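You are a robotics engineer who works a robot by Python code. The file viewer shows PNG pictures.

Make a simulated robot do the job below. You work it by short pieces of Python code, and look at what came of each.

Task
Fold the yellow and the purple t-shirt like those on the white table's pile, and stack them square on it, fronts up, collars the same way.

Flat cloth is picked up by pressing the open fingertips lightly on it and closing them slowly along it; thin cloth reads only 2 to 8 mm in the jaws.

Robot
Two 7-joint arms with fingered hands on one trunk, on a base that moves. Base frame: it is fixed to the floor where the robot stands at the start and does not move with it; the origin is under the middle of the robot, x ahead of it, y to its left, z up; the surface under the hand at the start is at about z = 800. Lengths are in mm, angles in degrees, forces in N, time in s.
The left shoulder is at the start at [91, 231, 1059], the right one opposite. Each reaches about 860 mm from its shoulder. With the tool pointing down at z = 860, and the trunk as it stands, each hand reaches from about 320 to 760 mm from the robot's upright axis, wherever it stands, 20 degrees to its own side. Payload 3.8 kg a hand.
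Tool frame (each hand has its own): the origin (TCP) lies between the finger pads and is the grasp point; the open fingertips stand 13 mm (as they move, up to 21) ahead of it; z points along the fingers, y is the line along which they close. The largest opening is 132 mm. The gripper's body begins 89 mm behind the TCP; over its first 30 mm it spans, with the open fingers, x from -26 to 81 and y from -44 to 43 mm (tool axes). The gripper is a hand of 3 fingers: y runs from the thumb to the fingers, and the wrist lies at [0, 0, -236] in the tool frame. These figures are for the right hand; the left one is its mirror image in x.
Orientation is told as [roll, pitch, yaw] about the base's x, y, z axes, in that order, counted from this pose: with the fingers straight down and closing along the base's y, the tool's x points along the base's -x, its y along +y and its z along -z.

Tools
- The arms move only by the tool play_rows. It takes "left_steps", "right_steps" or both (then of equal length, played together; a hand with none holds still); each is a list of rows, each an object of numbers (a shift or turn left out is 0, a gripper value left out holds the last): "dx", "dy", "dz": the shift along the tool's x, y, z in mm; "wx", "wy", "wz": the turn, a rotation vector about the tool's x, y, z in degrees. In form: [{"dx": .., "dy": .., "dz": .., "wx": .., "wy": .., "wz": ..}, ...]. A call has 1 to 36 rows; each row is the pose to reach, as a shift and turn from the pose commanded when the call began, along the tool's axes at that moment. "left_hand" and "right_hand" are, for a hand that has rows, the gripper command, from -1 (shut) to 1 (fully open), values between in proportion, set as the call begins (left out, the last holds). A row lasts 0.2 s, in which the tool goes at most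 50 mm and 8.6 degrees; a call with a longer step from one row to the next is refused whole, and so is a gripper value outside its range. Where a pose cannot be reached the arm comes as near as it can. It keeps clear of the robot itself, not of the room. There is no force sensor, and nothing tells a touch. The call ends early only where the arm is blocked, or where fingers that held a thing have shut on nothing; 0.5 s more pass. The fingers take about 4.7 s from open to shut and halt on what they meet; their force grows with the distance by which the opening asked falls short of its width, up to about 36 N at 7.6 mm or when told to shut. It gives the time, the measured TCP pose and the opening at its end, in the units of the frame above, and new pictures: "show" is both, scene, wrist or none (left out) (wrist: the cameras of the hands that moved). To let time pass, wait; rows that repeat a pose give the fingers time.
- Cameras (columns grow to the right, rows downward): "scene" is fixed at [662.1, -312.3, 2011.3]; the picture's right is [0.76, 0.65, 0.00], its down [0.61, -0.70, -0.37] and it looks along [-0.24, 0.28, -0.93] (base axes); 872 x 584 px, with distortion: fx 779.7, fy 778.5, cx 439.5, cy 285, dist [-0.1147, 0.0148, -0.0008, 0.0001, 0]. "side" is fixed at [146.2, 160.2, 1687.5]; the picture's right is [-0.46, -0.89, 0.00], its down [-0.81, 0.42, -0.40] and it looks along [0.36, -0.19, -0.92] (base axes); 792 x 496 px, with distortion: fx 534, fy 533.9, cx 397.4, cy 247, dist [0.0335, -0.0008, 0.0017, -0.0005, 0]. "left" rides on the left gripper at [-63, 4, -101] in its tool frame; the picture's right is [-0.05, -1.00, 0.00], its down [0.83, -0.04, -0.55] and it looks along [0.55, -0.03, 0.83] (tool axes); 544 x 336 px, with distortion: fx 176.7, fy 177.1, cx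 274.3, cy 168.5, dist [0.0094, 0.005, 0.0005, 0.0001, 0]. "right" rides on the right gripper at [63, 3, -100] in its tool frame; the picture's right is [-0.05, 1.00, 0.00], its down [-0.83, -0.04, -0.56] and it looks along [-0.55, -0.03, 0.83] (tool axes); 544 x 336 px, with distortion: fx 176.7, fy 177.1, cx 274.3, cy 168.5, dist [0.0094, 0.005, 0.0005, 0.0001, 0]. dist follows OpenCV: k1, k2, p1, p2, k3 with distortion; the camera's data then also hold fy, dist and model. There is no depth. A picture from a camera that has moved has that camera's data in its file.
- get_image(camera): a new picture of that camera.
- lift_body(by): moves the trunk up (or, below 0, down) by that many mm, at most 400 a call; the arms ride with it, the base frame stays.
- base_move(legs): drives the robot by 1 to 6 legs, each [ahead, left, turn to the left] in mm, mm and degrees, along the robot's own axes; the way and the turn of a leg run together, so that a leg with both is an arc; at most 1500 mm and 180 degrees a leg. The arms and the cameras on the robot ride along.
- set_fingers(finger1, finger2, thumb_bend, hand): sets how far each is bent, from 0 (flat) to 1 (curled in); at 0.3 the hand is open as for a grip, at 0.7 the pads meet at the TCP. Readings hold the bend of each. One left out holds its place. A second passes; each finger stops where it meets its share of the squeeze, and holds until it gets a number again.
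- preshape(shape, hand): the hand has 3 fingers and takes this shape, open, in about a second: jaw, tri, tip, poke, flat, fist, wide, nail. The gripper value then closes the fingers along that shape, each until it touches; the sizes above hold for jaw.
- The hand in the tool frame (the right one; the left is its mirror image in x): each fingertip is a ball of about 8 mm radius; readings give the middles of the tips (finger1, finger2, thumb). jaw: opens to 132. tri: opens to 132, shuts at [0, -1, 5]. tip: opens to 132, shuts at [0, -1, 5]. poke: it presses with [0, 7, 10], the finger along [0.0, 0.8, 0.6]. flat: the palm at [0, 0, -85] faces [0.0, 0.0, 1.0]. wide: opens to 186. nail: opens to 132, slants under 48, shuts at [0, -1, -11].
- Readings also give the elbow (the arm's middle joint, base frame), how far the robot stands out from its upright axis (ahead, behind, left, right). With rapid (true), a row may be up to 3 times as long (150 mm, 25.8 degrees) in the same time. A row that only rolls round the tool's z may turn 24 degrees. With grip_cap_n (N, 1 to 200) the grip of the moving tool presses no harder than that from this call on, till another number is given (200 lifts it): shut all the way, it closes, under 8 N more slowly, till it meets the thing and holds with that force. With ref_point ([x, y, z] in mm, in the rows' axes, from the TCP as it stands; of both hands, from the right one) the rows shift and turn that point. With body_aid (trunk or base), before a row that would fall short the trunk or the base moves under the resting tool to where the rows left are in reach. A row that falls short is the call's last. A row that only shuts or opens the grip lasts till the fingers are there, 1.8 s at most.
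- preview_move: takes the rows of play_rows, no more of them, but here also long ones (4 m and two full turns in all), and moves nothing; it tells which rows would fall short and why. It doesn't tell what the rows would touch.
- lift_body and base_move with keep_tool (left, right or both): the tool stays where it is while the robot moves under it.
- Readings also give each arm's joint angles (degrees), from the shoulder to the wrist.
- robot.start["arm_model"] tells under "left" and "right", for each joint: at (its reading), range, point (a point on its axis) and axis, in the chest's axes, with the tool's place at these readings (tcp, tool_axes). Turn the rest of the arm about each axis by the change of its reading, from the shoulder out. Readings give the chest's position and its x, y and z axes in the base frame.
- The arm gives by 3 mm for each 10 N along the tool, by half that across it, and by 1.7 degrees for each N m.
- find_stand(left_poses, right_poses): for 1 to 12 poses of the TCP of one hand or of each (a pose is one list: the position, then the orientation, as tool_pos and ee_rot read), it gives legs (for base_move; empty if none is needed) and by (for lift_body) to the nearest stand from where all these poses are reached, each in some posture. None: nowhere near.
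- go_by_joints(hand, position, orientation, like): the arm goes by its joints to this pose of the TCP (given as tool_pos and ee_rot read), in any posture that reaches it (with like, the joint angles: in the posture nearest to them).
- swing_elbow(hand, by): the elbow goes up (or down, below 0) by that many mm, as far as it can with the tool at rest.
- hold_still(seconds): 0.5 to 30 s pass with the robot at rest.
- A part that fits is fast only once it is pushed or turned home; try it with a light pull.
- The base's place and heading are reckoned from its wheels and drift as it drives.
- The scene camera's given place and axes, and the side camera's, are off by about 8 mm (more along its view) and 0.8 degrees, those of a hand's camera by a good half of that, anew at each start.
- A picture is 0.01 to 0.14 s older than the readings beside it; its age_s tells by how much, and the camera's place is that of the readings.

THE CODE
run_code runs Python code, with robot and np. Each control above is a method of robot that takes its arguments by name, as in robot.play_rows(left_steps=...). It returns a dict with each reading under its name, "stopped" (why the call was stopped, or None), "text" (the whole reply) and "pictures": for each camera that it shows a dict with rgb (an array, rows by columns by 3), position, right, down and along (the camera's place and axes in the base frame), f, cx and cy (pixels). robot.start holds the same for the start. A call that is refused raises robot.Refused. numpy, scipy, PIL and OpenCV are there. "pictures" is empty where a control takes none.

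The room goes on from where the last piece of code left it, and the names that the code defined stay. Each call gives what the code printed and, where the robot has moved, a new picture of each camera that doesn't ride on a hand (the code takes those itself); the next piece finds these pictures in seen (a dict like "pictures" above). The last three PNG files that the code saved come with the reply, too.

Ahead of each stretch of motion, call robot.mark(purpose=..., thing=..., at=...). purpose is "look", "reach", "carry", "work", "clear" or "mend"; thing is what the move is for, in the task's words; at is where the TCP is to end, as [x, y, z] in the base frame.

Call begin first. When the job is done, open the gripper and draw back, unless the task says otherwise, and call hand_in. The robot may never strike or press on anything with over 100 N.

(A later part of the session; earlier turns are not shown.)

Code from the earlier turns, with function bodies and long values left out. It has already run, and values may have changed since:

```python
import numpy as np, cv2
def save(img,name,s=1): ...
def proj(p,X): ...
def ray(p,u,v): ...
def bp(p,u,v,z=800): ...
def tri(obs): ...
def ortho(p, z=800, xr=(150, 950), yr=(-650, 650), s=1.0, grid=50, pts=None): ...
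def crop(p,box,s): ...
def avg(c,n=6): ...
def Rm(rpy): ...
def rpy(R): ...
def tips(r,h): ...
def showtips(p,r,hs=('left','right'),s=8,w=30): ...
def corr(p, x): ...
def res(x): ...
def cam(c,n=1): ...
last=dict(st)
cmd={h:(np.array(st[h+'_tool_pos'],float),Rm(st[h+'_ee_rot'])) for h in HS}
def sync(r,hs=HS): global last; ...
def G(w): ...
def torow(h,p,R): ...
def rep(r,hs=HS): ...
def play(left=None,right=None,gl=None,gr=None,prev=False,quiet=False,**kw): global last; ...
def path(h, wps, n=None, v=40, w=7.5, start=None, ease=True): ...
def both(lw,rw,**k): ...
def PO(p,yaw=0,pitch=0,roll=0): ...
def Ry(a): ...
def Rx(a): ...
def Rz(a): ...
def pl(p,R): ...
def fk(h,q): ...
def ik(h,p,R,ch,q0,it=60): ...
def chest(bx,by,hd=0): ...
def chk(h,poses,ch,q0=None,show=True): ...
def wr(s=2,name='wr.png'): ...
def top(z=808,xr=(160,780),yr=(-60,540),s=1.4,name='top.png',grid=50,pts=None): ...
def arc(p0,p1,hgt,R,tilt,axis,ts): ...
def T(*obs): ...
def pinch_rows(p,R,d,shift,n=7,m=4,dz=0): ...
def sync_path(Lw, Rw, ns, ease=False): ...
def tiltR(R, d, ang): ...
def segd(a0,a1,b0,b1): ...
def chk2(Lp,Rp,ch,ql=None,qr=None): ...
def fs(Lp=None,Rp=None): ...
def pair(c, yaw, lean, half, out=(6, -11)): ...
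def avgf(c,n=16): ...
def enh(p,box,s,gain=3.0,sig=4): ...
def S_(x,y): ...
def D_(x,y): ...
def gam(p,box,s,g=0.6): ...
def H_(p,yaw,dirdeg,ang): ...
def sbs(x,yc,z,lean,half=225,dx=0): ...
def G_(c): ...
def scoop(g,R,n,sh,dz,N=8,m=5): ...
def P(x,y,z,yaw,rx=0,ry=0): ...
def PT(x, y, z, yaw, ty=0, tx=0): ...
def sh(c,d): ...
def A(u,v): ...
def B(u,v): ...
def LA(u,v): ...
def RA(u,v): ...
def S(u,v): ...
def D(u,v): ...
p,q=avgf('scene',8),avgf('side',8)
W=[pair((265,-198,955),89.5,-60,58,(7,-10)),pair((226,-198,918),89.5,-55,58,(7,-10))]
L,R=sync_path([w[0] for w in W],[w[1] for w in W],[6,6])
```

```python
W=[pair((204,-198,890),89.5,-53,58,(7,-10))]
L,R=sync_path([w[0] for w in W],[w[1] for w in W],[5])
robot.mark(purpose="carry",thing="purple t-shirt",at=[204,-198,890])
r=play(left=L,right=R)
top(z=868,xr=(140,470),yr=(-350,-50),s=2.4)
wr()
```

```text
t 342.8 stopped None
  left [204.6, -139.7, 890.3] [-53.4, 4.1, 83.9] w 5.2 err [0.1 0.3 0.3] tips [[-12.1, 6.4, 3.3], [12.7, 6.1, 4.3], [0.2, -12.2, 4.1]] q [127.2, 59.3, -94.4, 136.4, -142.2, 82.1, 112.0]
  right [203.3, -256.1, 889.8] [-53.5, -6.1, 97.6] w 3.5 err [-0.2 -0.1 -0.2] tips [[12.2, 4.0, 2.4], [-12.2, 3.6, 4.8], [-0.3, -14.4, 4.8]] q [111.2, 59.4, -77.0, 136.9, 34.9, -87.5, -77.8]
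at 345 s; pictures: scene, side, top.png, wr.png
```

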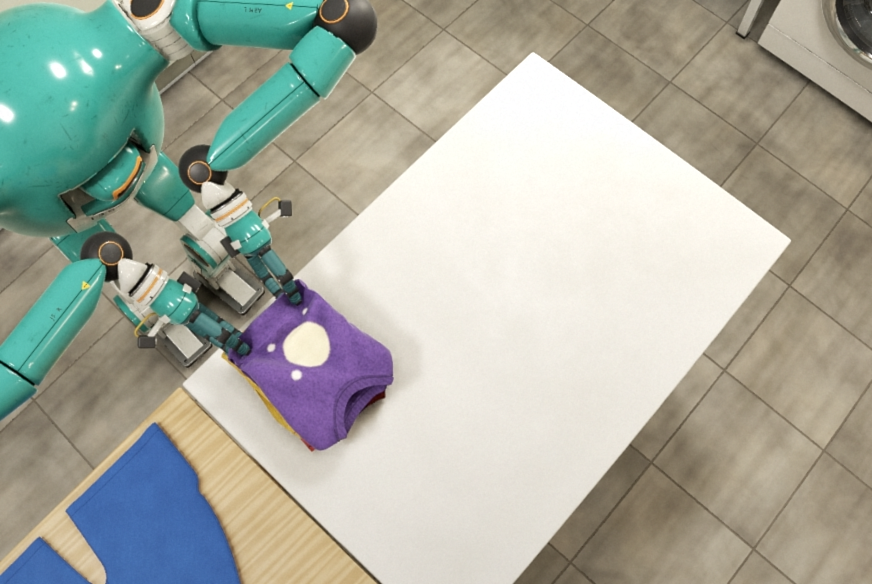

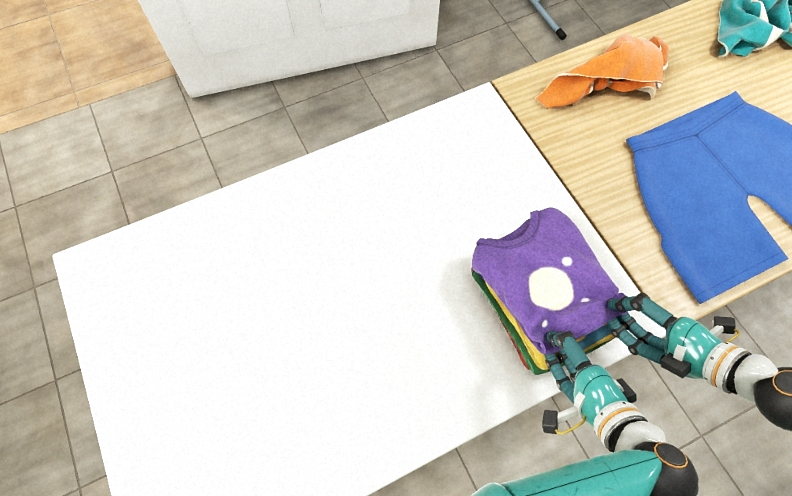

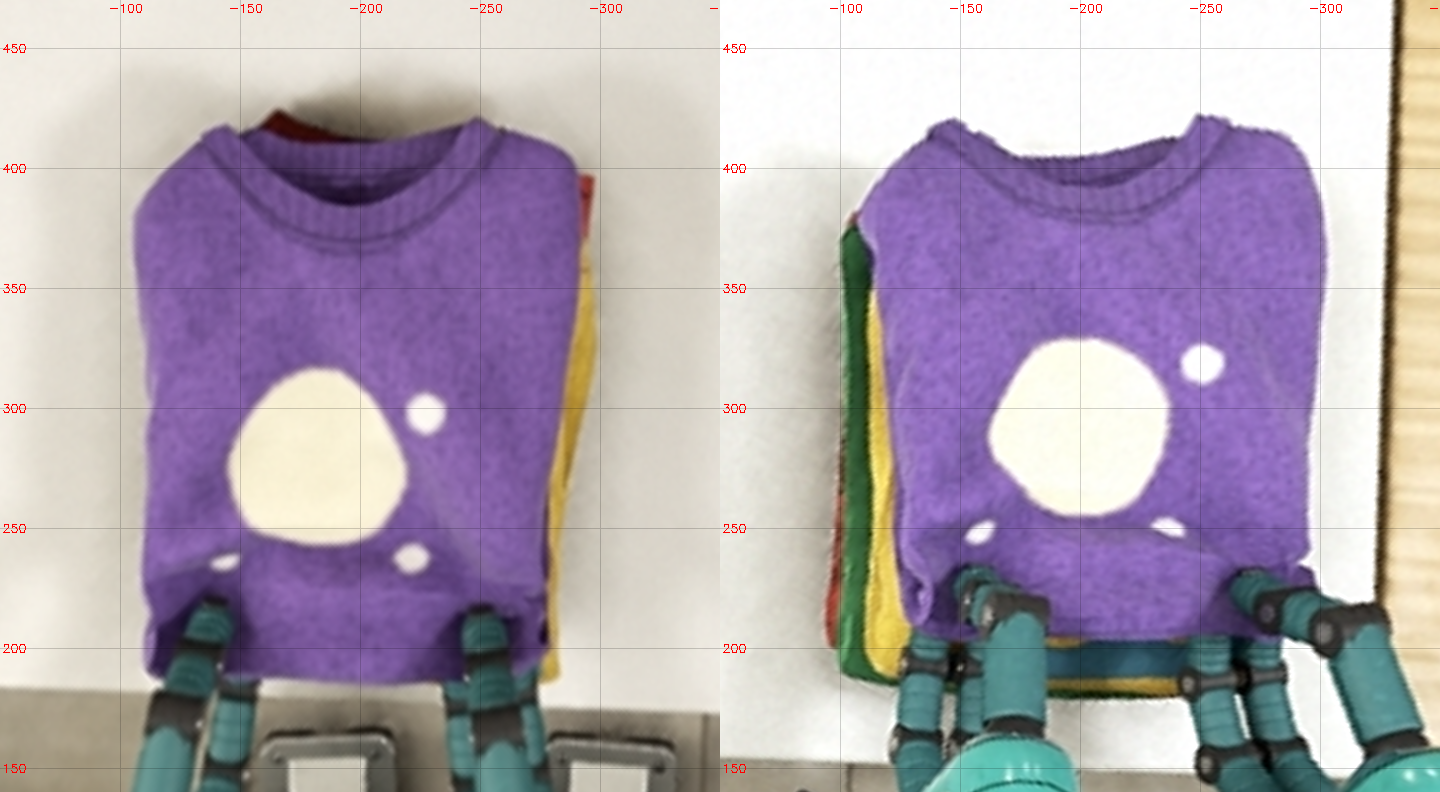

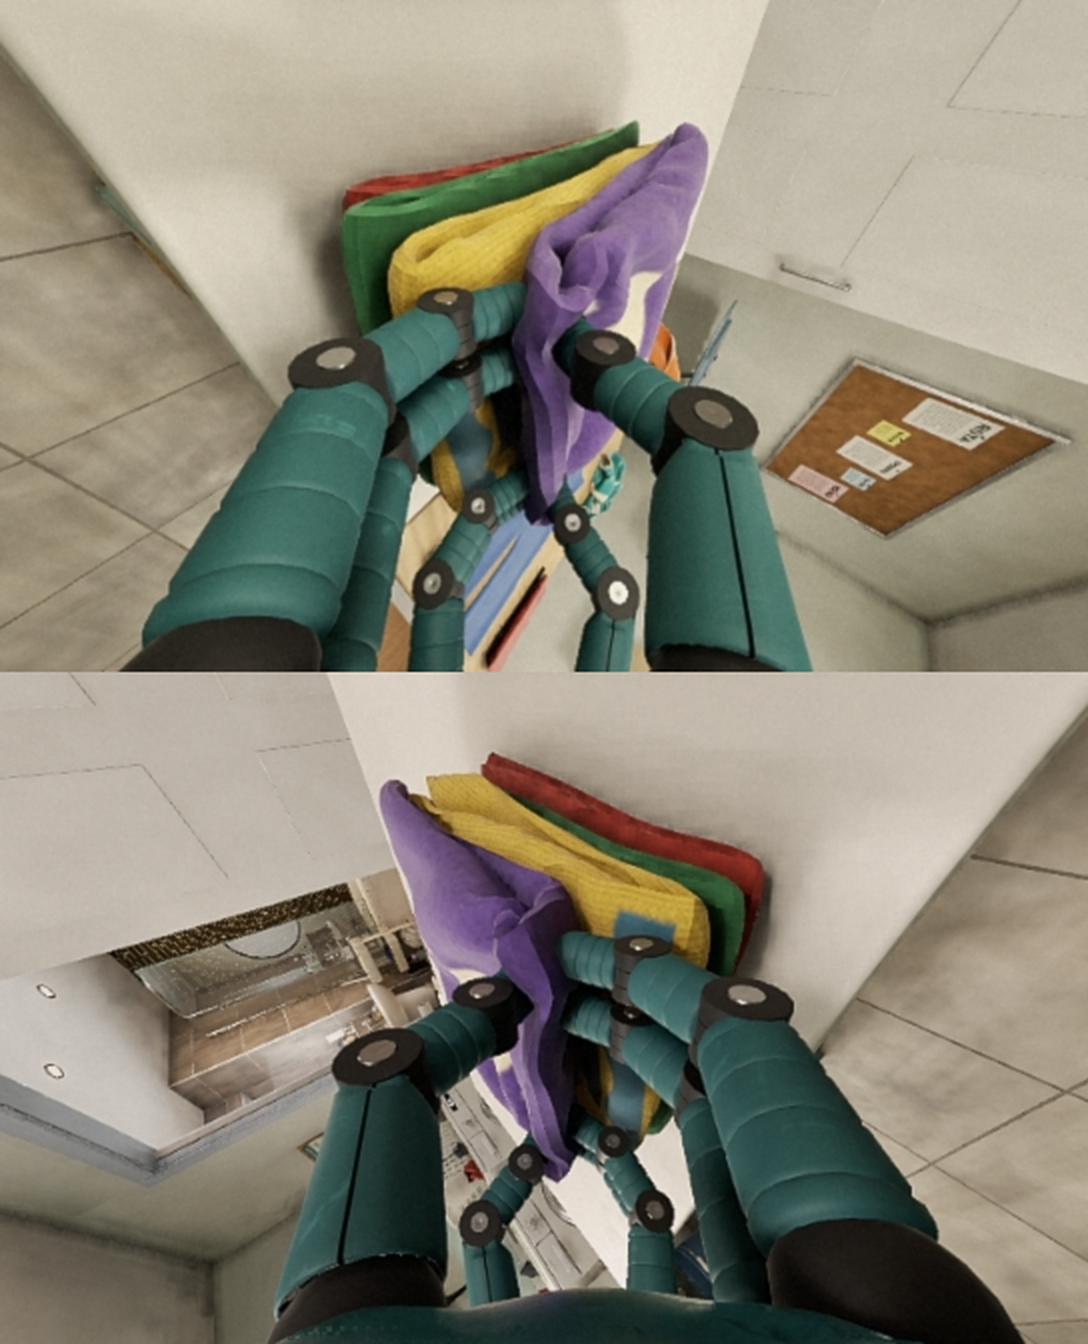

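```python
W=[pair((199,-198.5,889),89.8,-53,58,(7,-10)),pair((199,-198.5,895),89.8,-53,58,(7,-10)),pair((165,-198.5,893),89.8,-51,58,(7,-10)),pair((145,-198.5,896),89.8,-48,60,(7,-10)),pair((135,-198.5,960),89.8,-42,85,(7,-10))]
L,R=sync_path([w[0] for w in W],[w[1] for w in W],[2,4,4,2,4])
r=play(left=L,right=R,prev=True)
print(last.keys())
print({k:last[k] for k in last if 'elbow' in k})
```

```text
every row is in reach
left fingertips at the last pose, as now bent (base frame): [[134.0, -102.0, 952.0], [132.0, -126.0, 954.0], [147.0, -114.0, 965.0]]
right fingertips at the last pose, as now bent (base frame): [[135.0, -295.0, 953.0], [133.0, -271.0, 956.0], [149.0, -283.0, 966.0]]
dict_keys(['stopped', 'text', 'time_s', 'left_tool_pos', 'left_ee_rot', 'left_grip_width', 'left_shape', 'left_bend', 'left_fingertips', 'left_joint angles', 'left_elbow', 'right_tool_pos', 'right_ee_rot', 'right_grip_width', 'right_shape', 'right_bend', 'right_fingertips', 'right_joint angles', 'right_elbow', "left joints allow a turn about the tool's z of", "right joints allow a turn about the tool's z of", 'trunk travel left (down, up)', 'robot x, y, heading', 'stands out', 'chest position', 'chest axes', 'pictures'])
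{'left_elbow': [51.0, 173.1, 1122.9], 'right_elbow': [53.9, -592.2, 1057.2]}
at 347 s; pictures: scene, side
```

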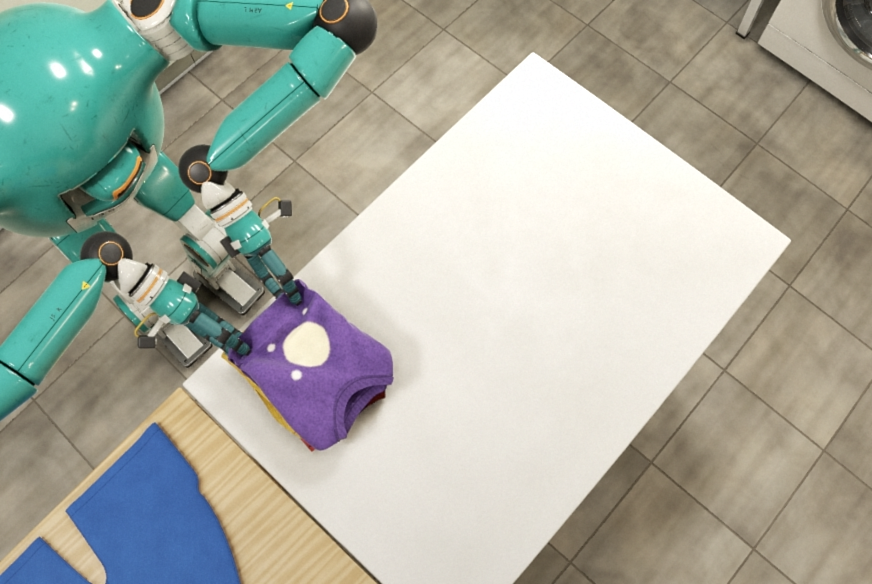

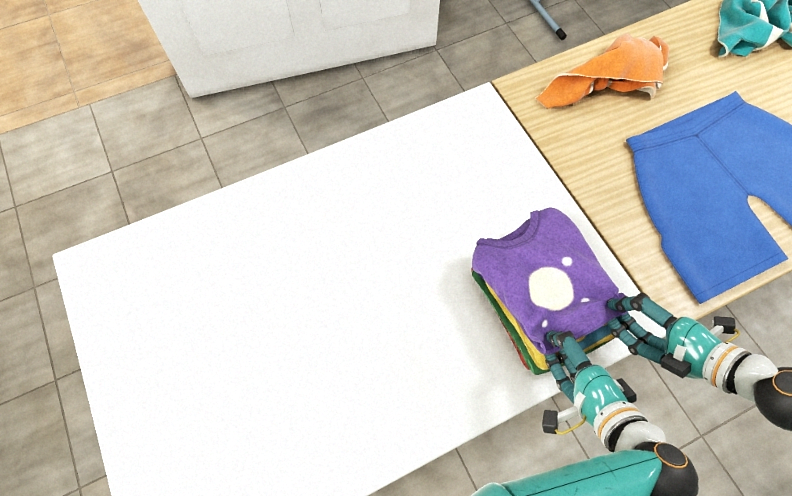

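```python
W=[pair((200,-198.5,889),89.8,-53,58,(7,-10))]
L,R=sync_path([w[0] for w in W],[w[1] for w in W],[2])
robot.mark(purpose="carry",thing="purple t-shirt",at=[200,-198.5,889])
r=play(left=L,right=R,quiet=True)
W=[pair((200,-198.5,895),89.8,-53,58,(7,-10)),pair((166,-198.5,893),89.8,-51,58,(7,-10)),pair((145,-198.5,896),89.8,-48,60,(7,-10))]
L,R=sync_path([w[0] for w in W],[w[1] for w in W],[5,4,2])
robot.mark(purpose="clear",thing="purple t-shirt",at=[145,-198.5,896])
r=play(left=L,right=R,gl=30,gr=30)
top(z=870,xr=(140,470),yr=(-350,-50),s=2.4)
wr()
```

```text
t 351.3 stopped None
  left [145.4, -138.8, 895.4] [-48.1, 4.7, 84.4] w 30.7 err [ 0.2 -0.3 -0.6] tips [[-11.7, 23.7, 4.7], [12.6, 23.0, 5.2], [0.4, -23.6, 3.8]] q [98.3, 51.1, -58.1, 143.8, -139.8, 107.3, 96.1]
  right [145.5, -257.7, 895.8] [-48.3, -6.7, 97.1] w 30.4 err [ 0.7  0.8 -0.2] tips [[12.0, 22.8, 5.5], [-11.7, 22.9, 4.6], [0.0, -24.6, 4.0]] q [83.2, 41.1, -42.1, 143.8, 31.4, -115.2, -99.7]
at 351 s; pictures: scene, side, top.png, wr.png
```

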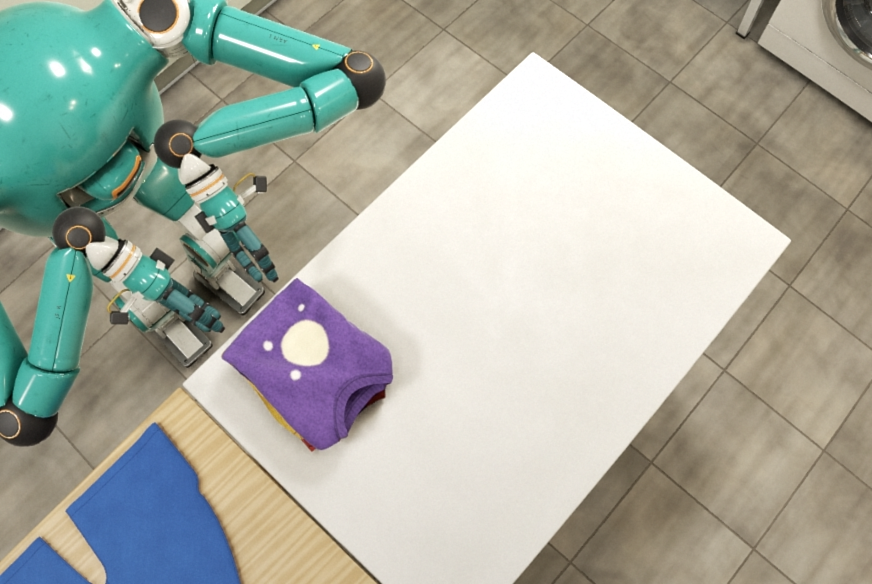

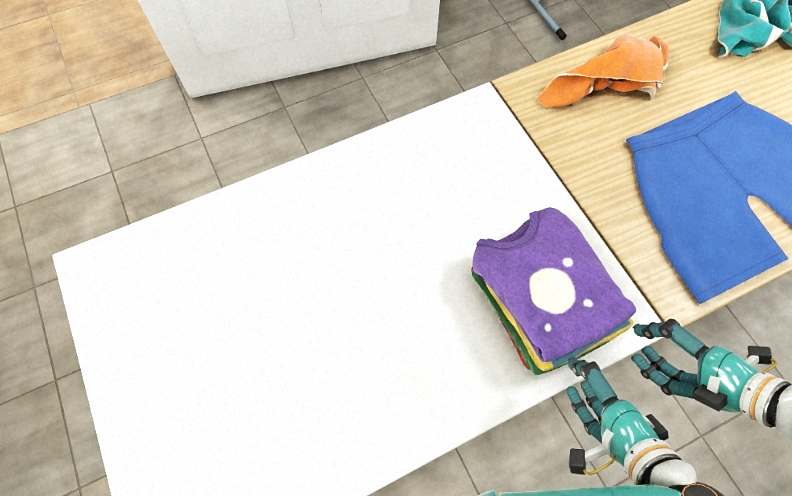

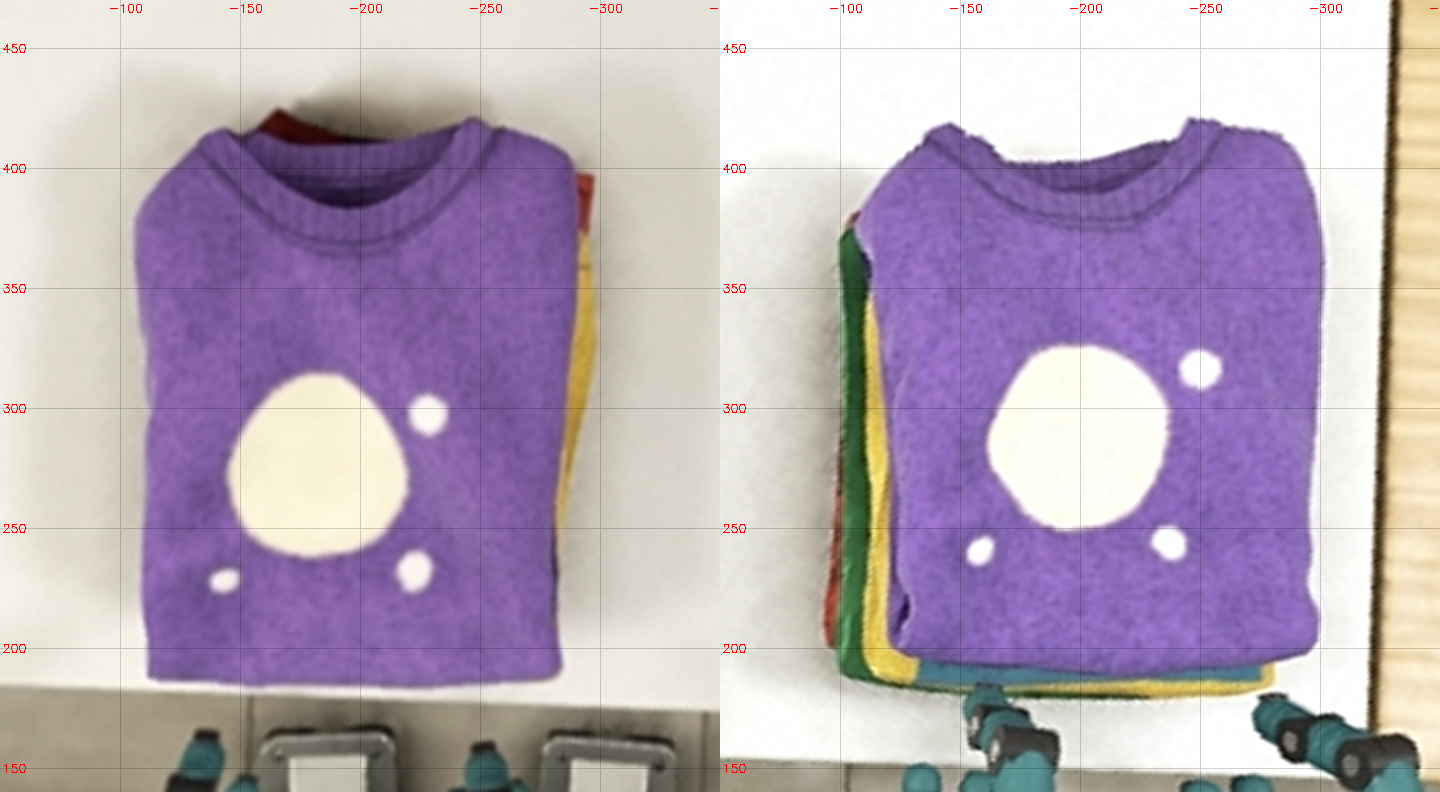

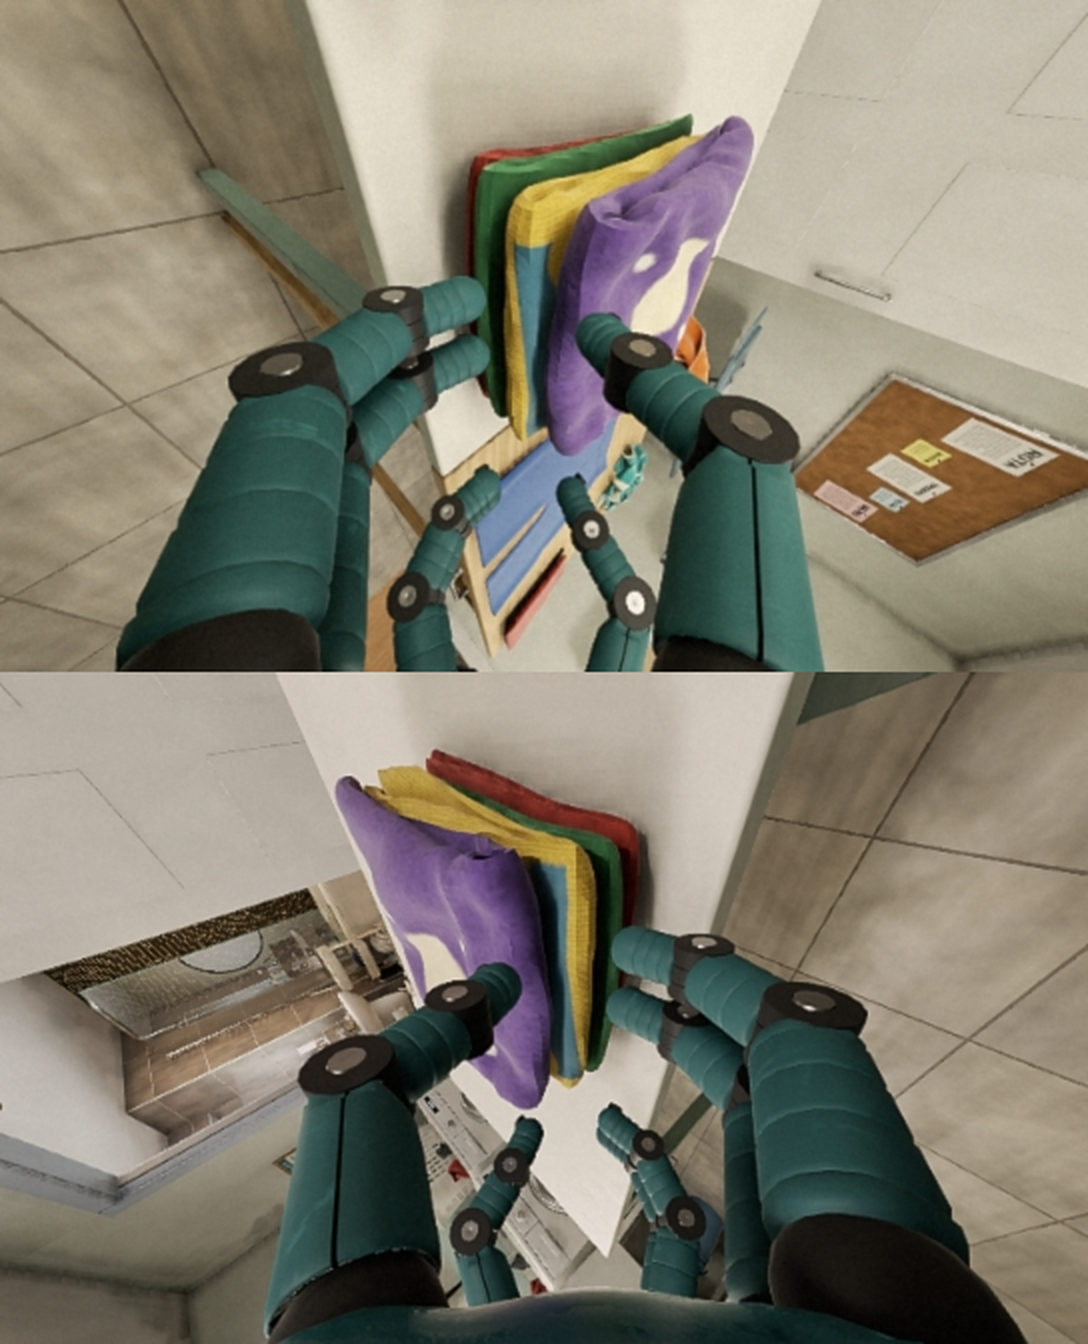

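```python
p,q=avgf('scene',8),avgf('side',8)
a=gam(p,(205,265,415,465),4,0.7); b=gam(q,(450,190,660,390),4,0.8)
save(np.hstack([a,b]),'z1.png')
l,r_=avgf('left',6),avgf('right',6)
a=gam(l,(220,40,400,240),4,0.7); b=gam(r_,(155,25,335,225),4,0.7)
save(np.hstack([a,b]),'z2.png')
print(cmd)
```

```text
{'left': (array([ 145.2, -138.5,  896. ]), array([[-0.1, -0.7,  0.7],
       [-1. ,  0. , -0.1],
       [ 0.1, -0.7, -0.7]])), 'right': (array([ 144.8, -258.5,  896. ]), array([[ 0.1, -0.7,  0.7],
       [-1. ,  0. ,  0.2],
       [-0.1, -0.7, -0.7]]))}
at 351 s; pictures: z1.png, z2.png
```

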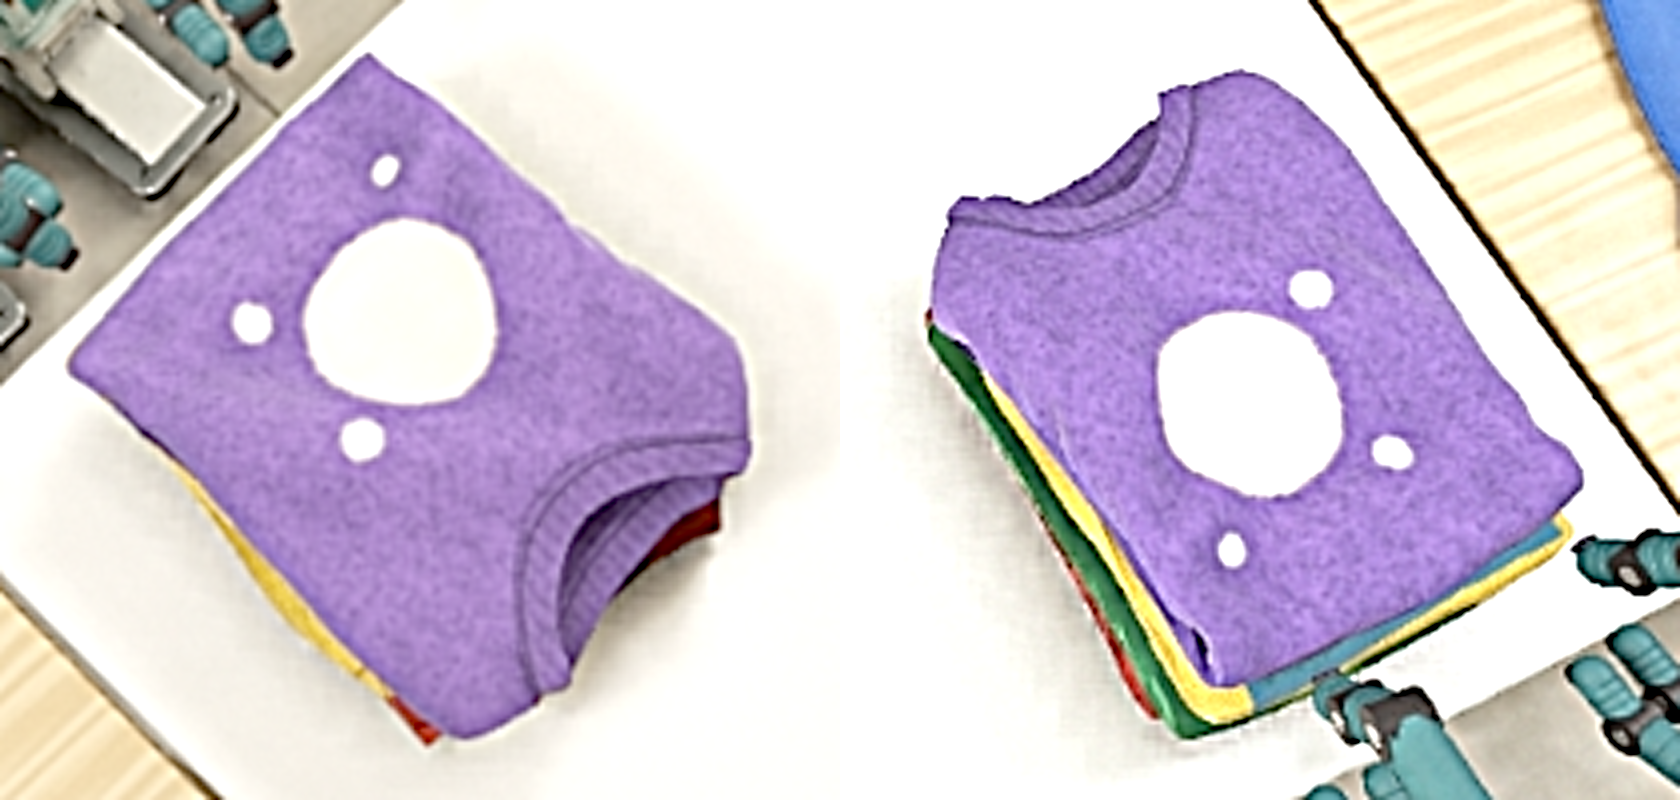

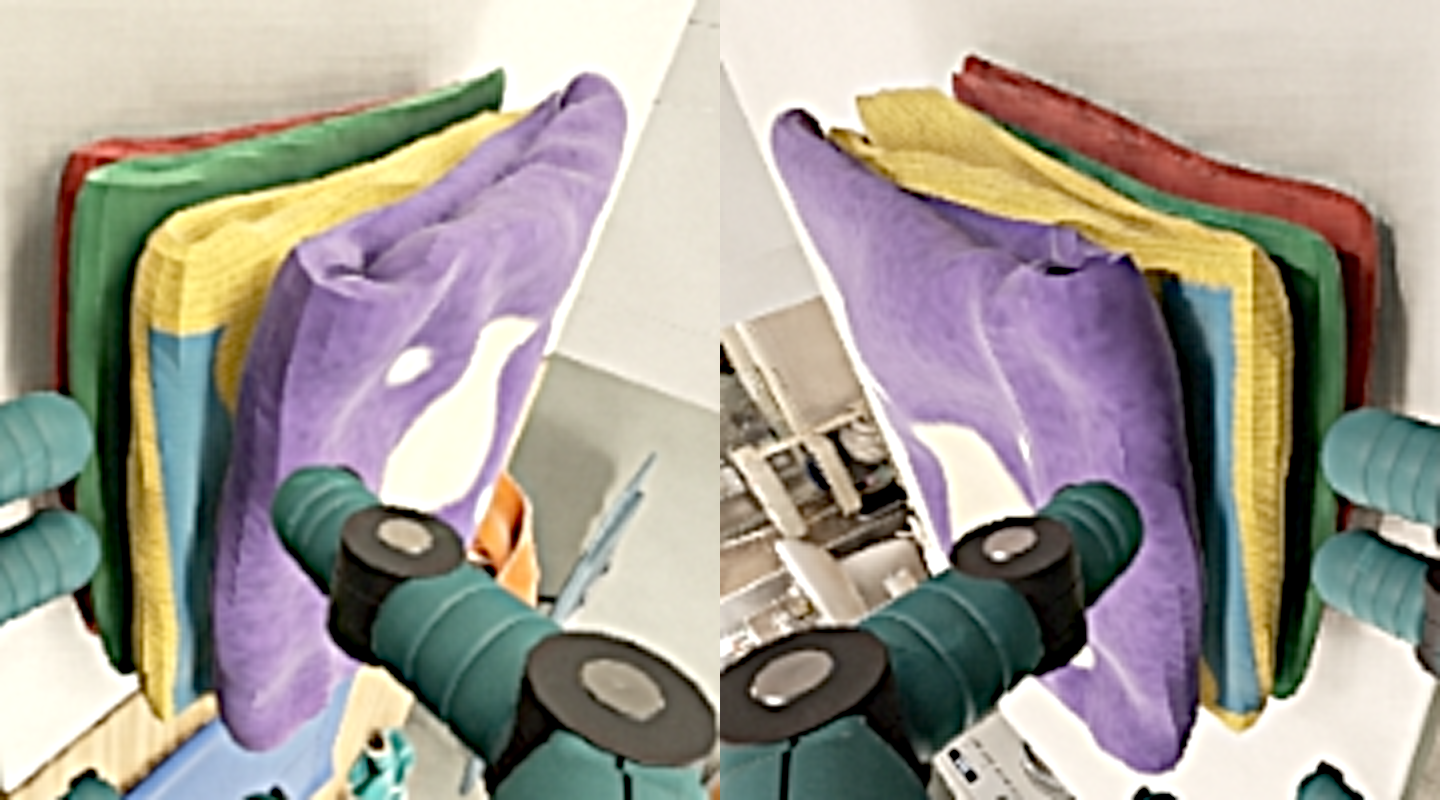

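```python
F={'dotLN':((385,170),(1232,549)),'dotRN':((251,323),(1392,452)),'dotRF':((362,440),(1311,289)),'circ':((401,312),(1250,403)),
'cornLN':((368,55),(1215,680)),'cornRN':((70,368),(1583,482)),'colL':((748,462),(958,202)),'colR':((562,690),(1165,93)),'shR':((455,737),(1255,73)),'shL':((735,338),(933,300))}
for k,(a,b) in F.items():
    X,e=T((p,205+a[0]/4,265+a[1]/4),(q,450+(b[0]-840)/4,190+b[1]/4)); print(k,np.round(X,1),e)
```

```text
dotLN [ 238.1 -147.9  897.9] [0.3 0.3]
dotRN [ 241.2 -225.   895.5] [0. 0.]
dotRF [ 308.8 -231.4  907.1] [0.1 0.1]
circ [ 282.7 -185.8  900.2] [0.9 0.9]
cornLN [ 199.6 -116.4  894.8] [1.1 1.1]
cornRN [ 198.7 -283.2  891.7] [0.8 0.8]
colL [ 415.9 -140.7  875.5] [0.7 0.7]
colR [ 420.  -249.2  868.3] [0.2 0.2]
shR [ 405.6 -286.3  876.4] [2.9 2.9]
shL [ 381.4 -107.6  880.3] [0. 0.]
at 351 s; pictures: none, as the robot has not moved
```

```python
p,q=avgf('scene',24),avgf('side',24)
xr=(180,430); yr=(-310,-90); s_=1.0
def ogray(c,z):
    H=int((xr[1]-xr[0])*s_);W=int((yr[1]-yr[0])*s_)
    xs=xr[1]-(np.arange(H)+.5)/s_; ys=yr[1]-(np.arange(W)+.5)/s_
    X,Y=np.meshgrid(xs,ys,indexing='ij')
    uv=proj(c,np.stack([X,Y,np.full_like(X,z)],-1)).astype(np.float32)
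    g=np.log(c['f32'].mean(2)+5).astype(np.float32)
    im=cv2.remap(g,uv[...,0],uv[...,1],cv2.INTER_CUBIC)
    d=cv2.GaussianBlur(im,(0,0),0.9)-cv2.GaussianBlur(im,(0,0),3.0)
    return np.tanh(d/0.02)
zs=np.arange(845,925,1.0); C=[]
for z in zs:
    a,b=ogray(p,z),ogray(q,z); bl=lambda x: cv2.GaussianBlur(x,(0,0),7)
    C.append(bl(a*b)/np.sqrt(bl(a*a)*bl(b*b)+1e-6))
C=np.array(C); Z=zs[C.argmax(0)]; M=C.max(0)
print('     '+' '.join('%6d'%y for y in range(-120,-290,-20)))
for x in range(405,195,-15):
    print(x,' ',' '.join('%3d/%02d'%(Z[int(xr[1]-x),int(yr[1]-y)],100*M[int(xr[1]-x),int(yr[1]-y)]) for y in range(-120,-290,-20)))
im=cv2.applyColorMap(np.clip((Z-855)/60*255,0,255).astype(np.uint8),cv2.COLORMAP_JET)[...,::-1].copy(); im[M<0.35]=0
save(np.hstack([im,ortho(p,892,xr,yr,1.0)]),'hm.png',3)
```

```text
-120   -140   -160   -180   -200   -220   -240   -260   -280
405   876/87 880/50 875/45 879/57 894/47 888/55 853/38 873/45 875/56
390   884/78 883/53 860/50 880/59 879/49 881/74 880/77 888/54 872/19
375   888/53 890/45 886/55 887/50 888/49 886/72 889/71 892/62 903/23
360   895/41 894/58 892/48 894/64 895/41 892/62 893/68 895/78 893/13
345   898/51 898/66 898/66 895/79 898/74 899/56 898/64 898/82 891/27
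330   850/24 902/67 901/55 895/77 899/60 903/76 903/53 899/65 892/42
315   905/29 906/75 905/80 893/90 899/65 904/74 907/80 903/41 893/31
300   903/39 907/81 907/95 895/80 902/80 904/80 909/85 908/34 918/28
285   885/38 906/62 902/85 897/44 902/75 901/69 909/47 910/55 896/48
270   885/33 903/65 902/85 896/67 896/87 896/86 897/28 909/54 894/71
255   890/38 904/71 901/57 894/83 892/92 893/80 896/48 908/47 892/67
240   890/46 898/66 897/81 896/69 895/67 896/78 896/68 902/44 892/55
225   917/34 898/56 896/74 899/74 898/64 898/77 898/80 901/53 893/51
210   887/39 898/29 897/61 897/48 895/53 896/61 896/47 897/27 896/67
at 351 s; pictures: hm.png
```

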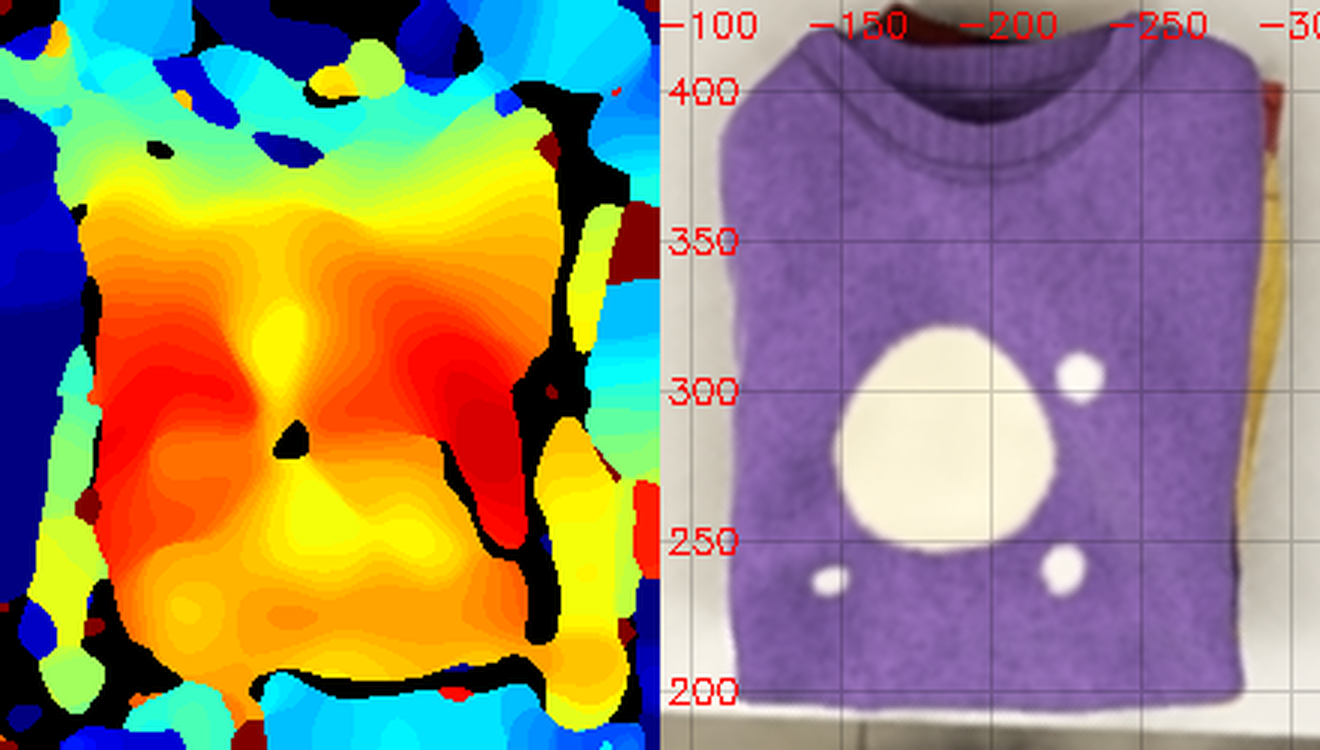

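```python
L_=[]
for k,v in list(globals().items()):
    if isinstance(v,dict) and 'rgb' in v and 'position' in v:
        L_.append((k,v['rgb'].shape,'f32' in v))
print(L_)
print(last['left_fingertips'],last['right_fingertips'])
```

```text
[('c', (496, 792, 3), True), ('p', (584, 872, 3), True), ('Sc', (584, 872, 3), False), ('Dc', (496, 792, 3), False), ('l', (336, 544, 3), True), ('Sc0', (584, 872, 3), False), ('Dc0', (496, 792, 3), False), ('Lc0', (336, 544, 3), False), ('Rc0', (336, 544, 3), False), ('q', (496, 792, 3), True), ('r_', (336, 544, 3), True), ('bb', (336, 544, 3), True), ('b1', (336, 544, 3), False), ('b2', (336, 544, 3), False), ('a_', (336, 544, 3), False), ('b_', (336, 544, 3), False), ('a1', (336, 544, 3), False), ('a2', (336, 544, 3), False), ('a3', (336, 544, 3), False), ('q1', (496, 792, 3), False)]
[[-11.7, 23.7, 4.7], [12.6, 23.0, 5.2], [0.4, -23.6, 3.8]] [[12.0, 22.8, 5.5], [-11.7, 22.9, 4.6], [0.0, -24.6, 4.0]]
at 351 s; pictures: none, as the robot has not moved
```

```python
o=(5,-7)
W1=[pair((152,-198,938),89.8,-48,59,(7,-10)),pair((235,-197,962),89.8,-48,57,o),pair((312,-196,948),89.8,-48,56,o),pair((315,-196,907),89.8,-48,56,o),pair((315,-196,907),89.8,-48,56,o),pair((314,-196,948),89.8,-48,56,o)]
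n1=[3,4,4,4,2,3]
W2=[pair((270,-198,1010),89.8,-46,80,(7,-10)),pair((170,-198,1050),89.8,-42,150,(7,-10))]
L,R=sync_path([w[0] for w in W1+W2],[w[1] for w in W1+W2],n1+[4,6])
r=play(left=L,right=R,prev=True)
```

```text
every row is in reach
left fingertips at the last pose, as now bent (base frame): [[157.0, -37.0, 1029.0], [155.0, -61.0, 1031.0], [191.0, -49.0, 1063.0]]
right fingertips at the last pose, as now bent (base frame): [[157.0, -359.0, 1029.0], [154.0, -335.0, 1032.0], [190.0, -347.0, 1063.0]]
at 351 s; pictures: scene, side
```

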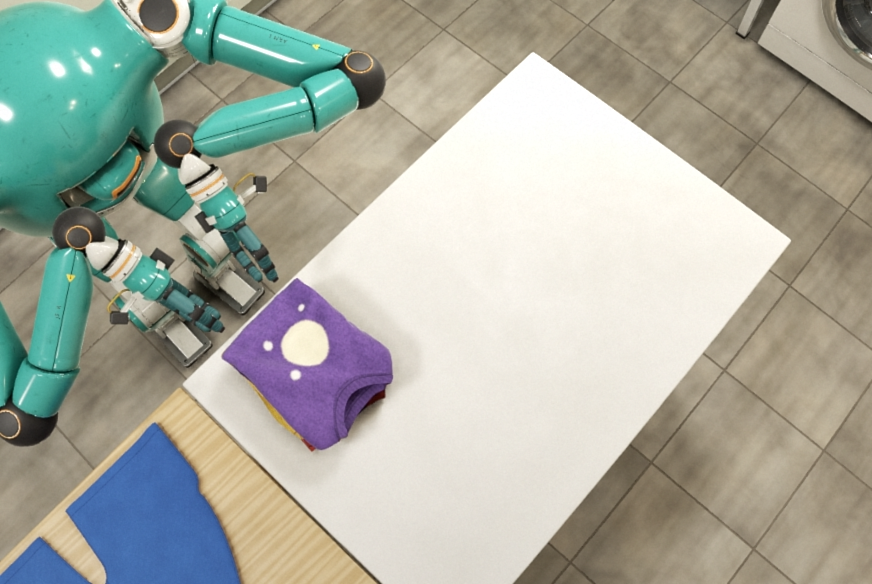

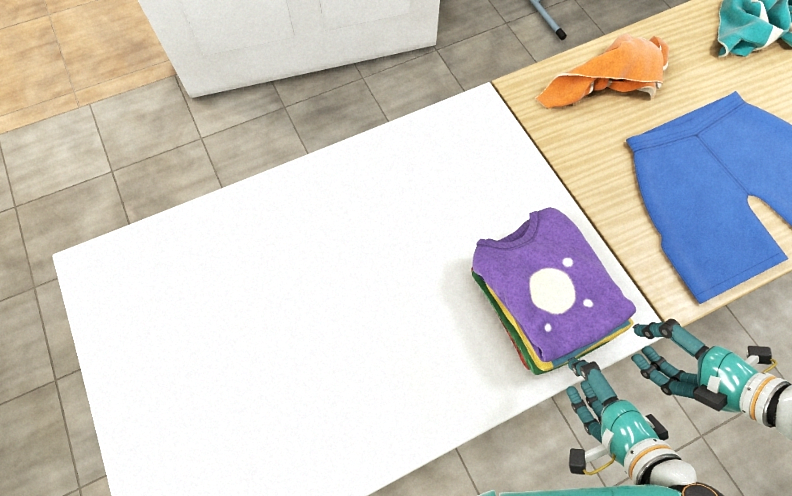

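```python
L,R=sync_path([w[0] for w in W1[:4]],[w[1] for w in W1[:4]],n1[:4])
robot.mark(purpose="work",thing="purple t-shirt",at=[315,-196,907])
r=play(left=L,right=R)
wr()
```

```text
t 354.8 stopped None
  left [315.2, -139.8, 906.3] [-48.1, 3.2, 86.2] w 30.7 err [ 0.   0.2 -0.7] tips [[-11.7, 23.7, 4.7], [12.6, 23.0, 5.2], [0.4, -23.6, 3.8]] q [105.5, 52.6, -62.9, 110.3, -137.2, 82.9, 78.4]
  right [314.8, -251.9, 907.4] [-48.3, -4.6, 95.2] w 30.4 err [-0.   0.1  0.4] tips [[12.0, 22.8, 5.5], [-11.7, 22.9, 4.6], [0.0, -24.6, 4.0]] q [99.5, 49.4, -54.7, 110.3, 39.7, -85.7, -106.3]
at 355 s; pictures: scene, side, wr.png
```

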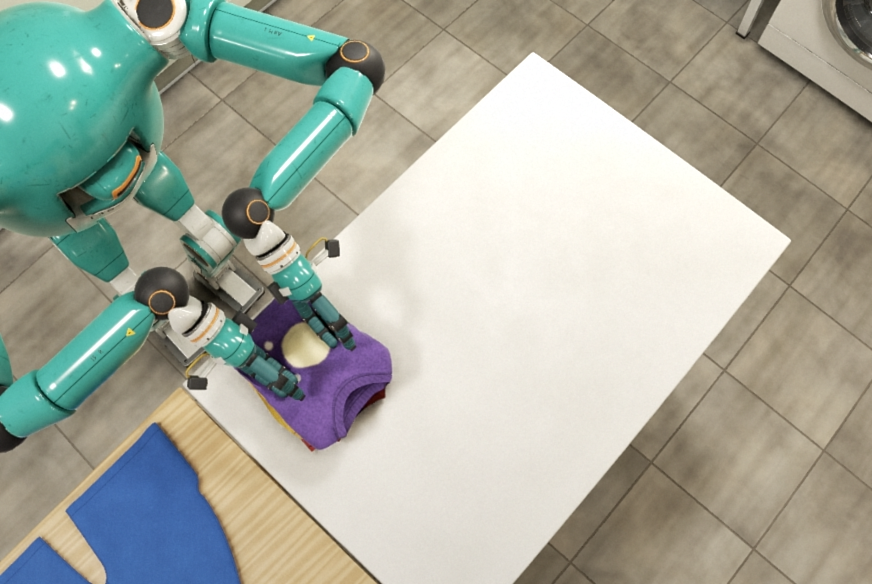

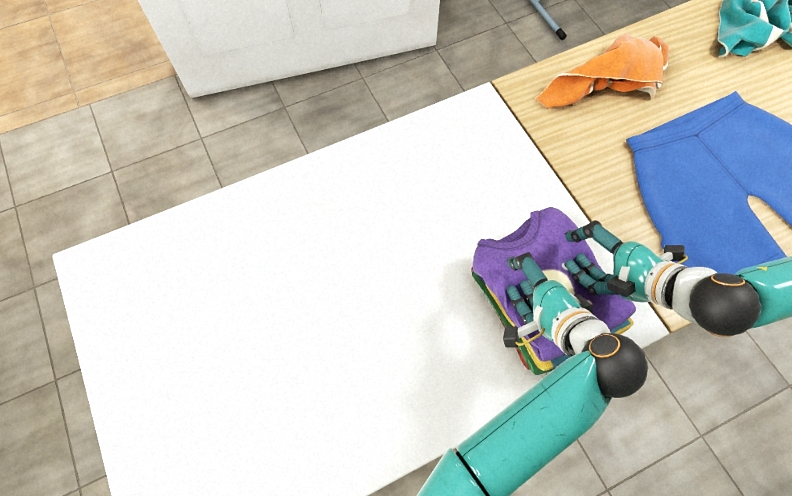

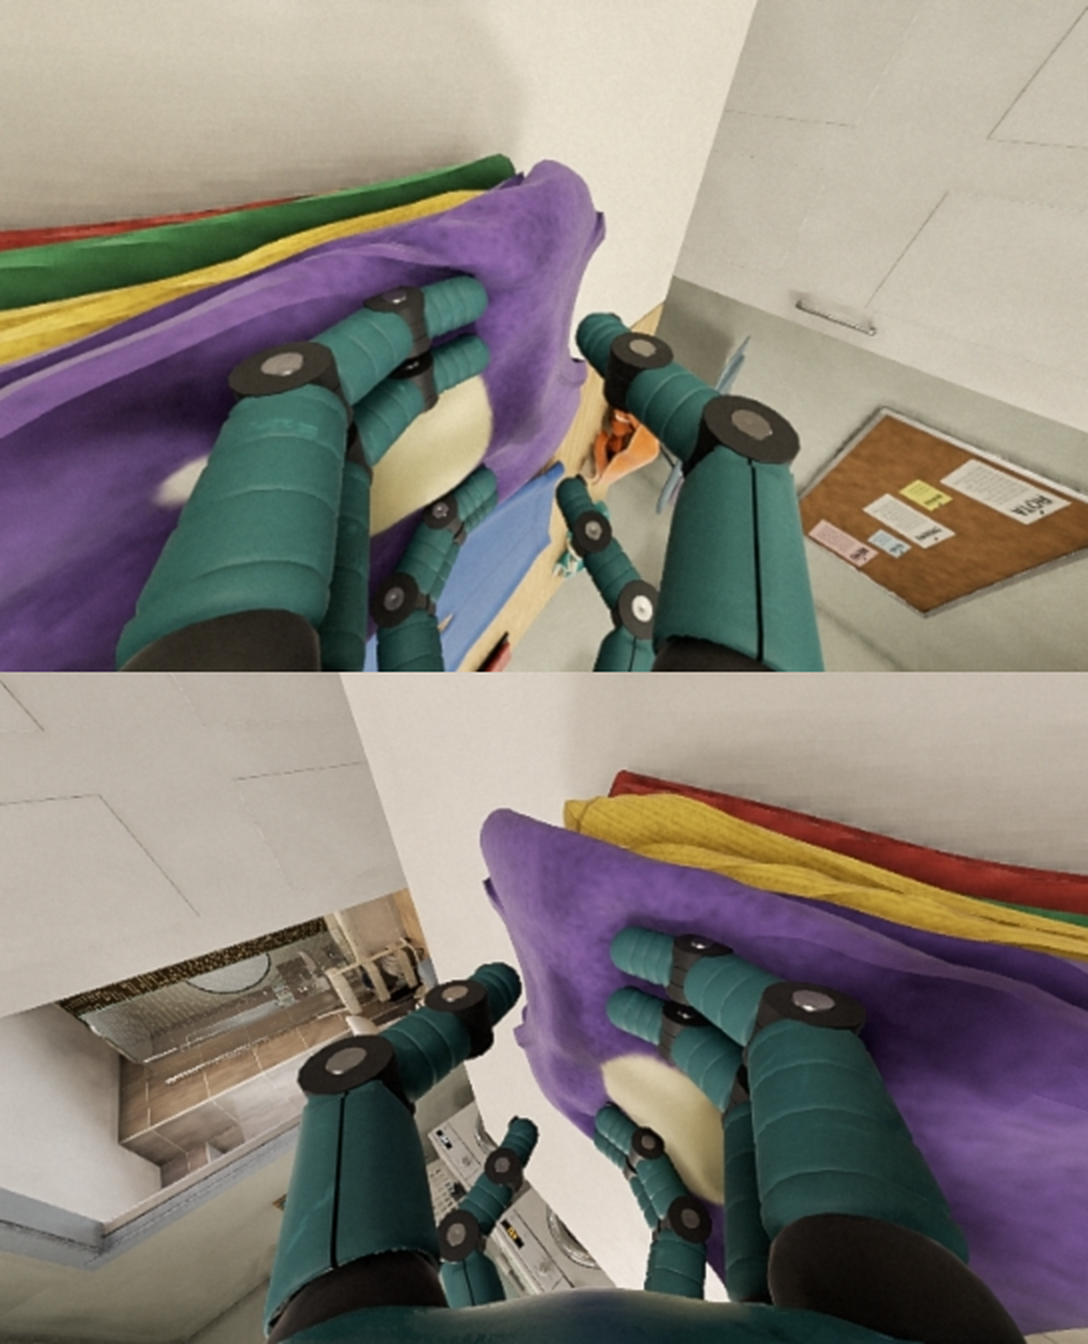

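```python
Wp=[pair((315,-196,900),89.8,-48,56,o),pair((314,-196,950),89.8,-48,56,o)]
L,R=sync_path([w[0] for w in Wp],[w[1] for w in Wp],[3,5])
robot.mark(purpose="work",thing="purple t-shirt",at=[314,-196,950])
r=play(left=L,right=R,quiet=True)
L,R=sync_path([w[0] for w in W2],[w[1] for w in W2],[5,9])
robot.mark(purpose="clear",thing="purple t-shirt",at=[170,-198,1050])
r=play(left=L,right=R,gl=132,gr=132)
top(z=880,xr=(140,470),yr=(-350,-50),s=2.4)
wr()
```

```text
t 360.8 stopped None
  left [170.0, -48.0, 1049.3] [-42.3, 5.2, 85.2] w 130.2 err [-0.5  0.  -0.7] tips [[-11.9, 74.5, 5.1], [12.0, 73.8, 5.5], [0.4, -75.5, 4.2]] q [114.2, 75.9, -41.7, 132.3, -100.3, 96.7, 78.2]
  right [169.6, -348.4, 1049.7] [-42.4, -7.4, 96.6] w 130.5 err [ 0.1 -0.4 -0.3] tips [[11.8, 75.0, 5.0], [-11.9, 73.6, 4.9], [-0.2, -75.1, 4.2]] q [107.7, 73.4, -33.3, 132.4, 79.0, -98.8, -103.3]
at 361 s; pictures: scene, side, top.png, wr.png
```

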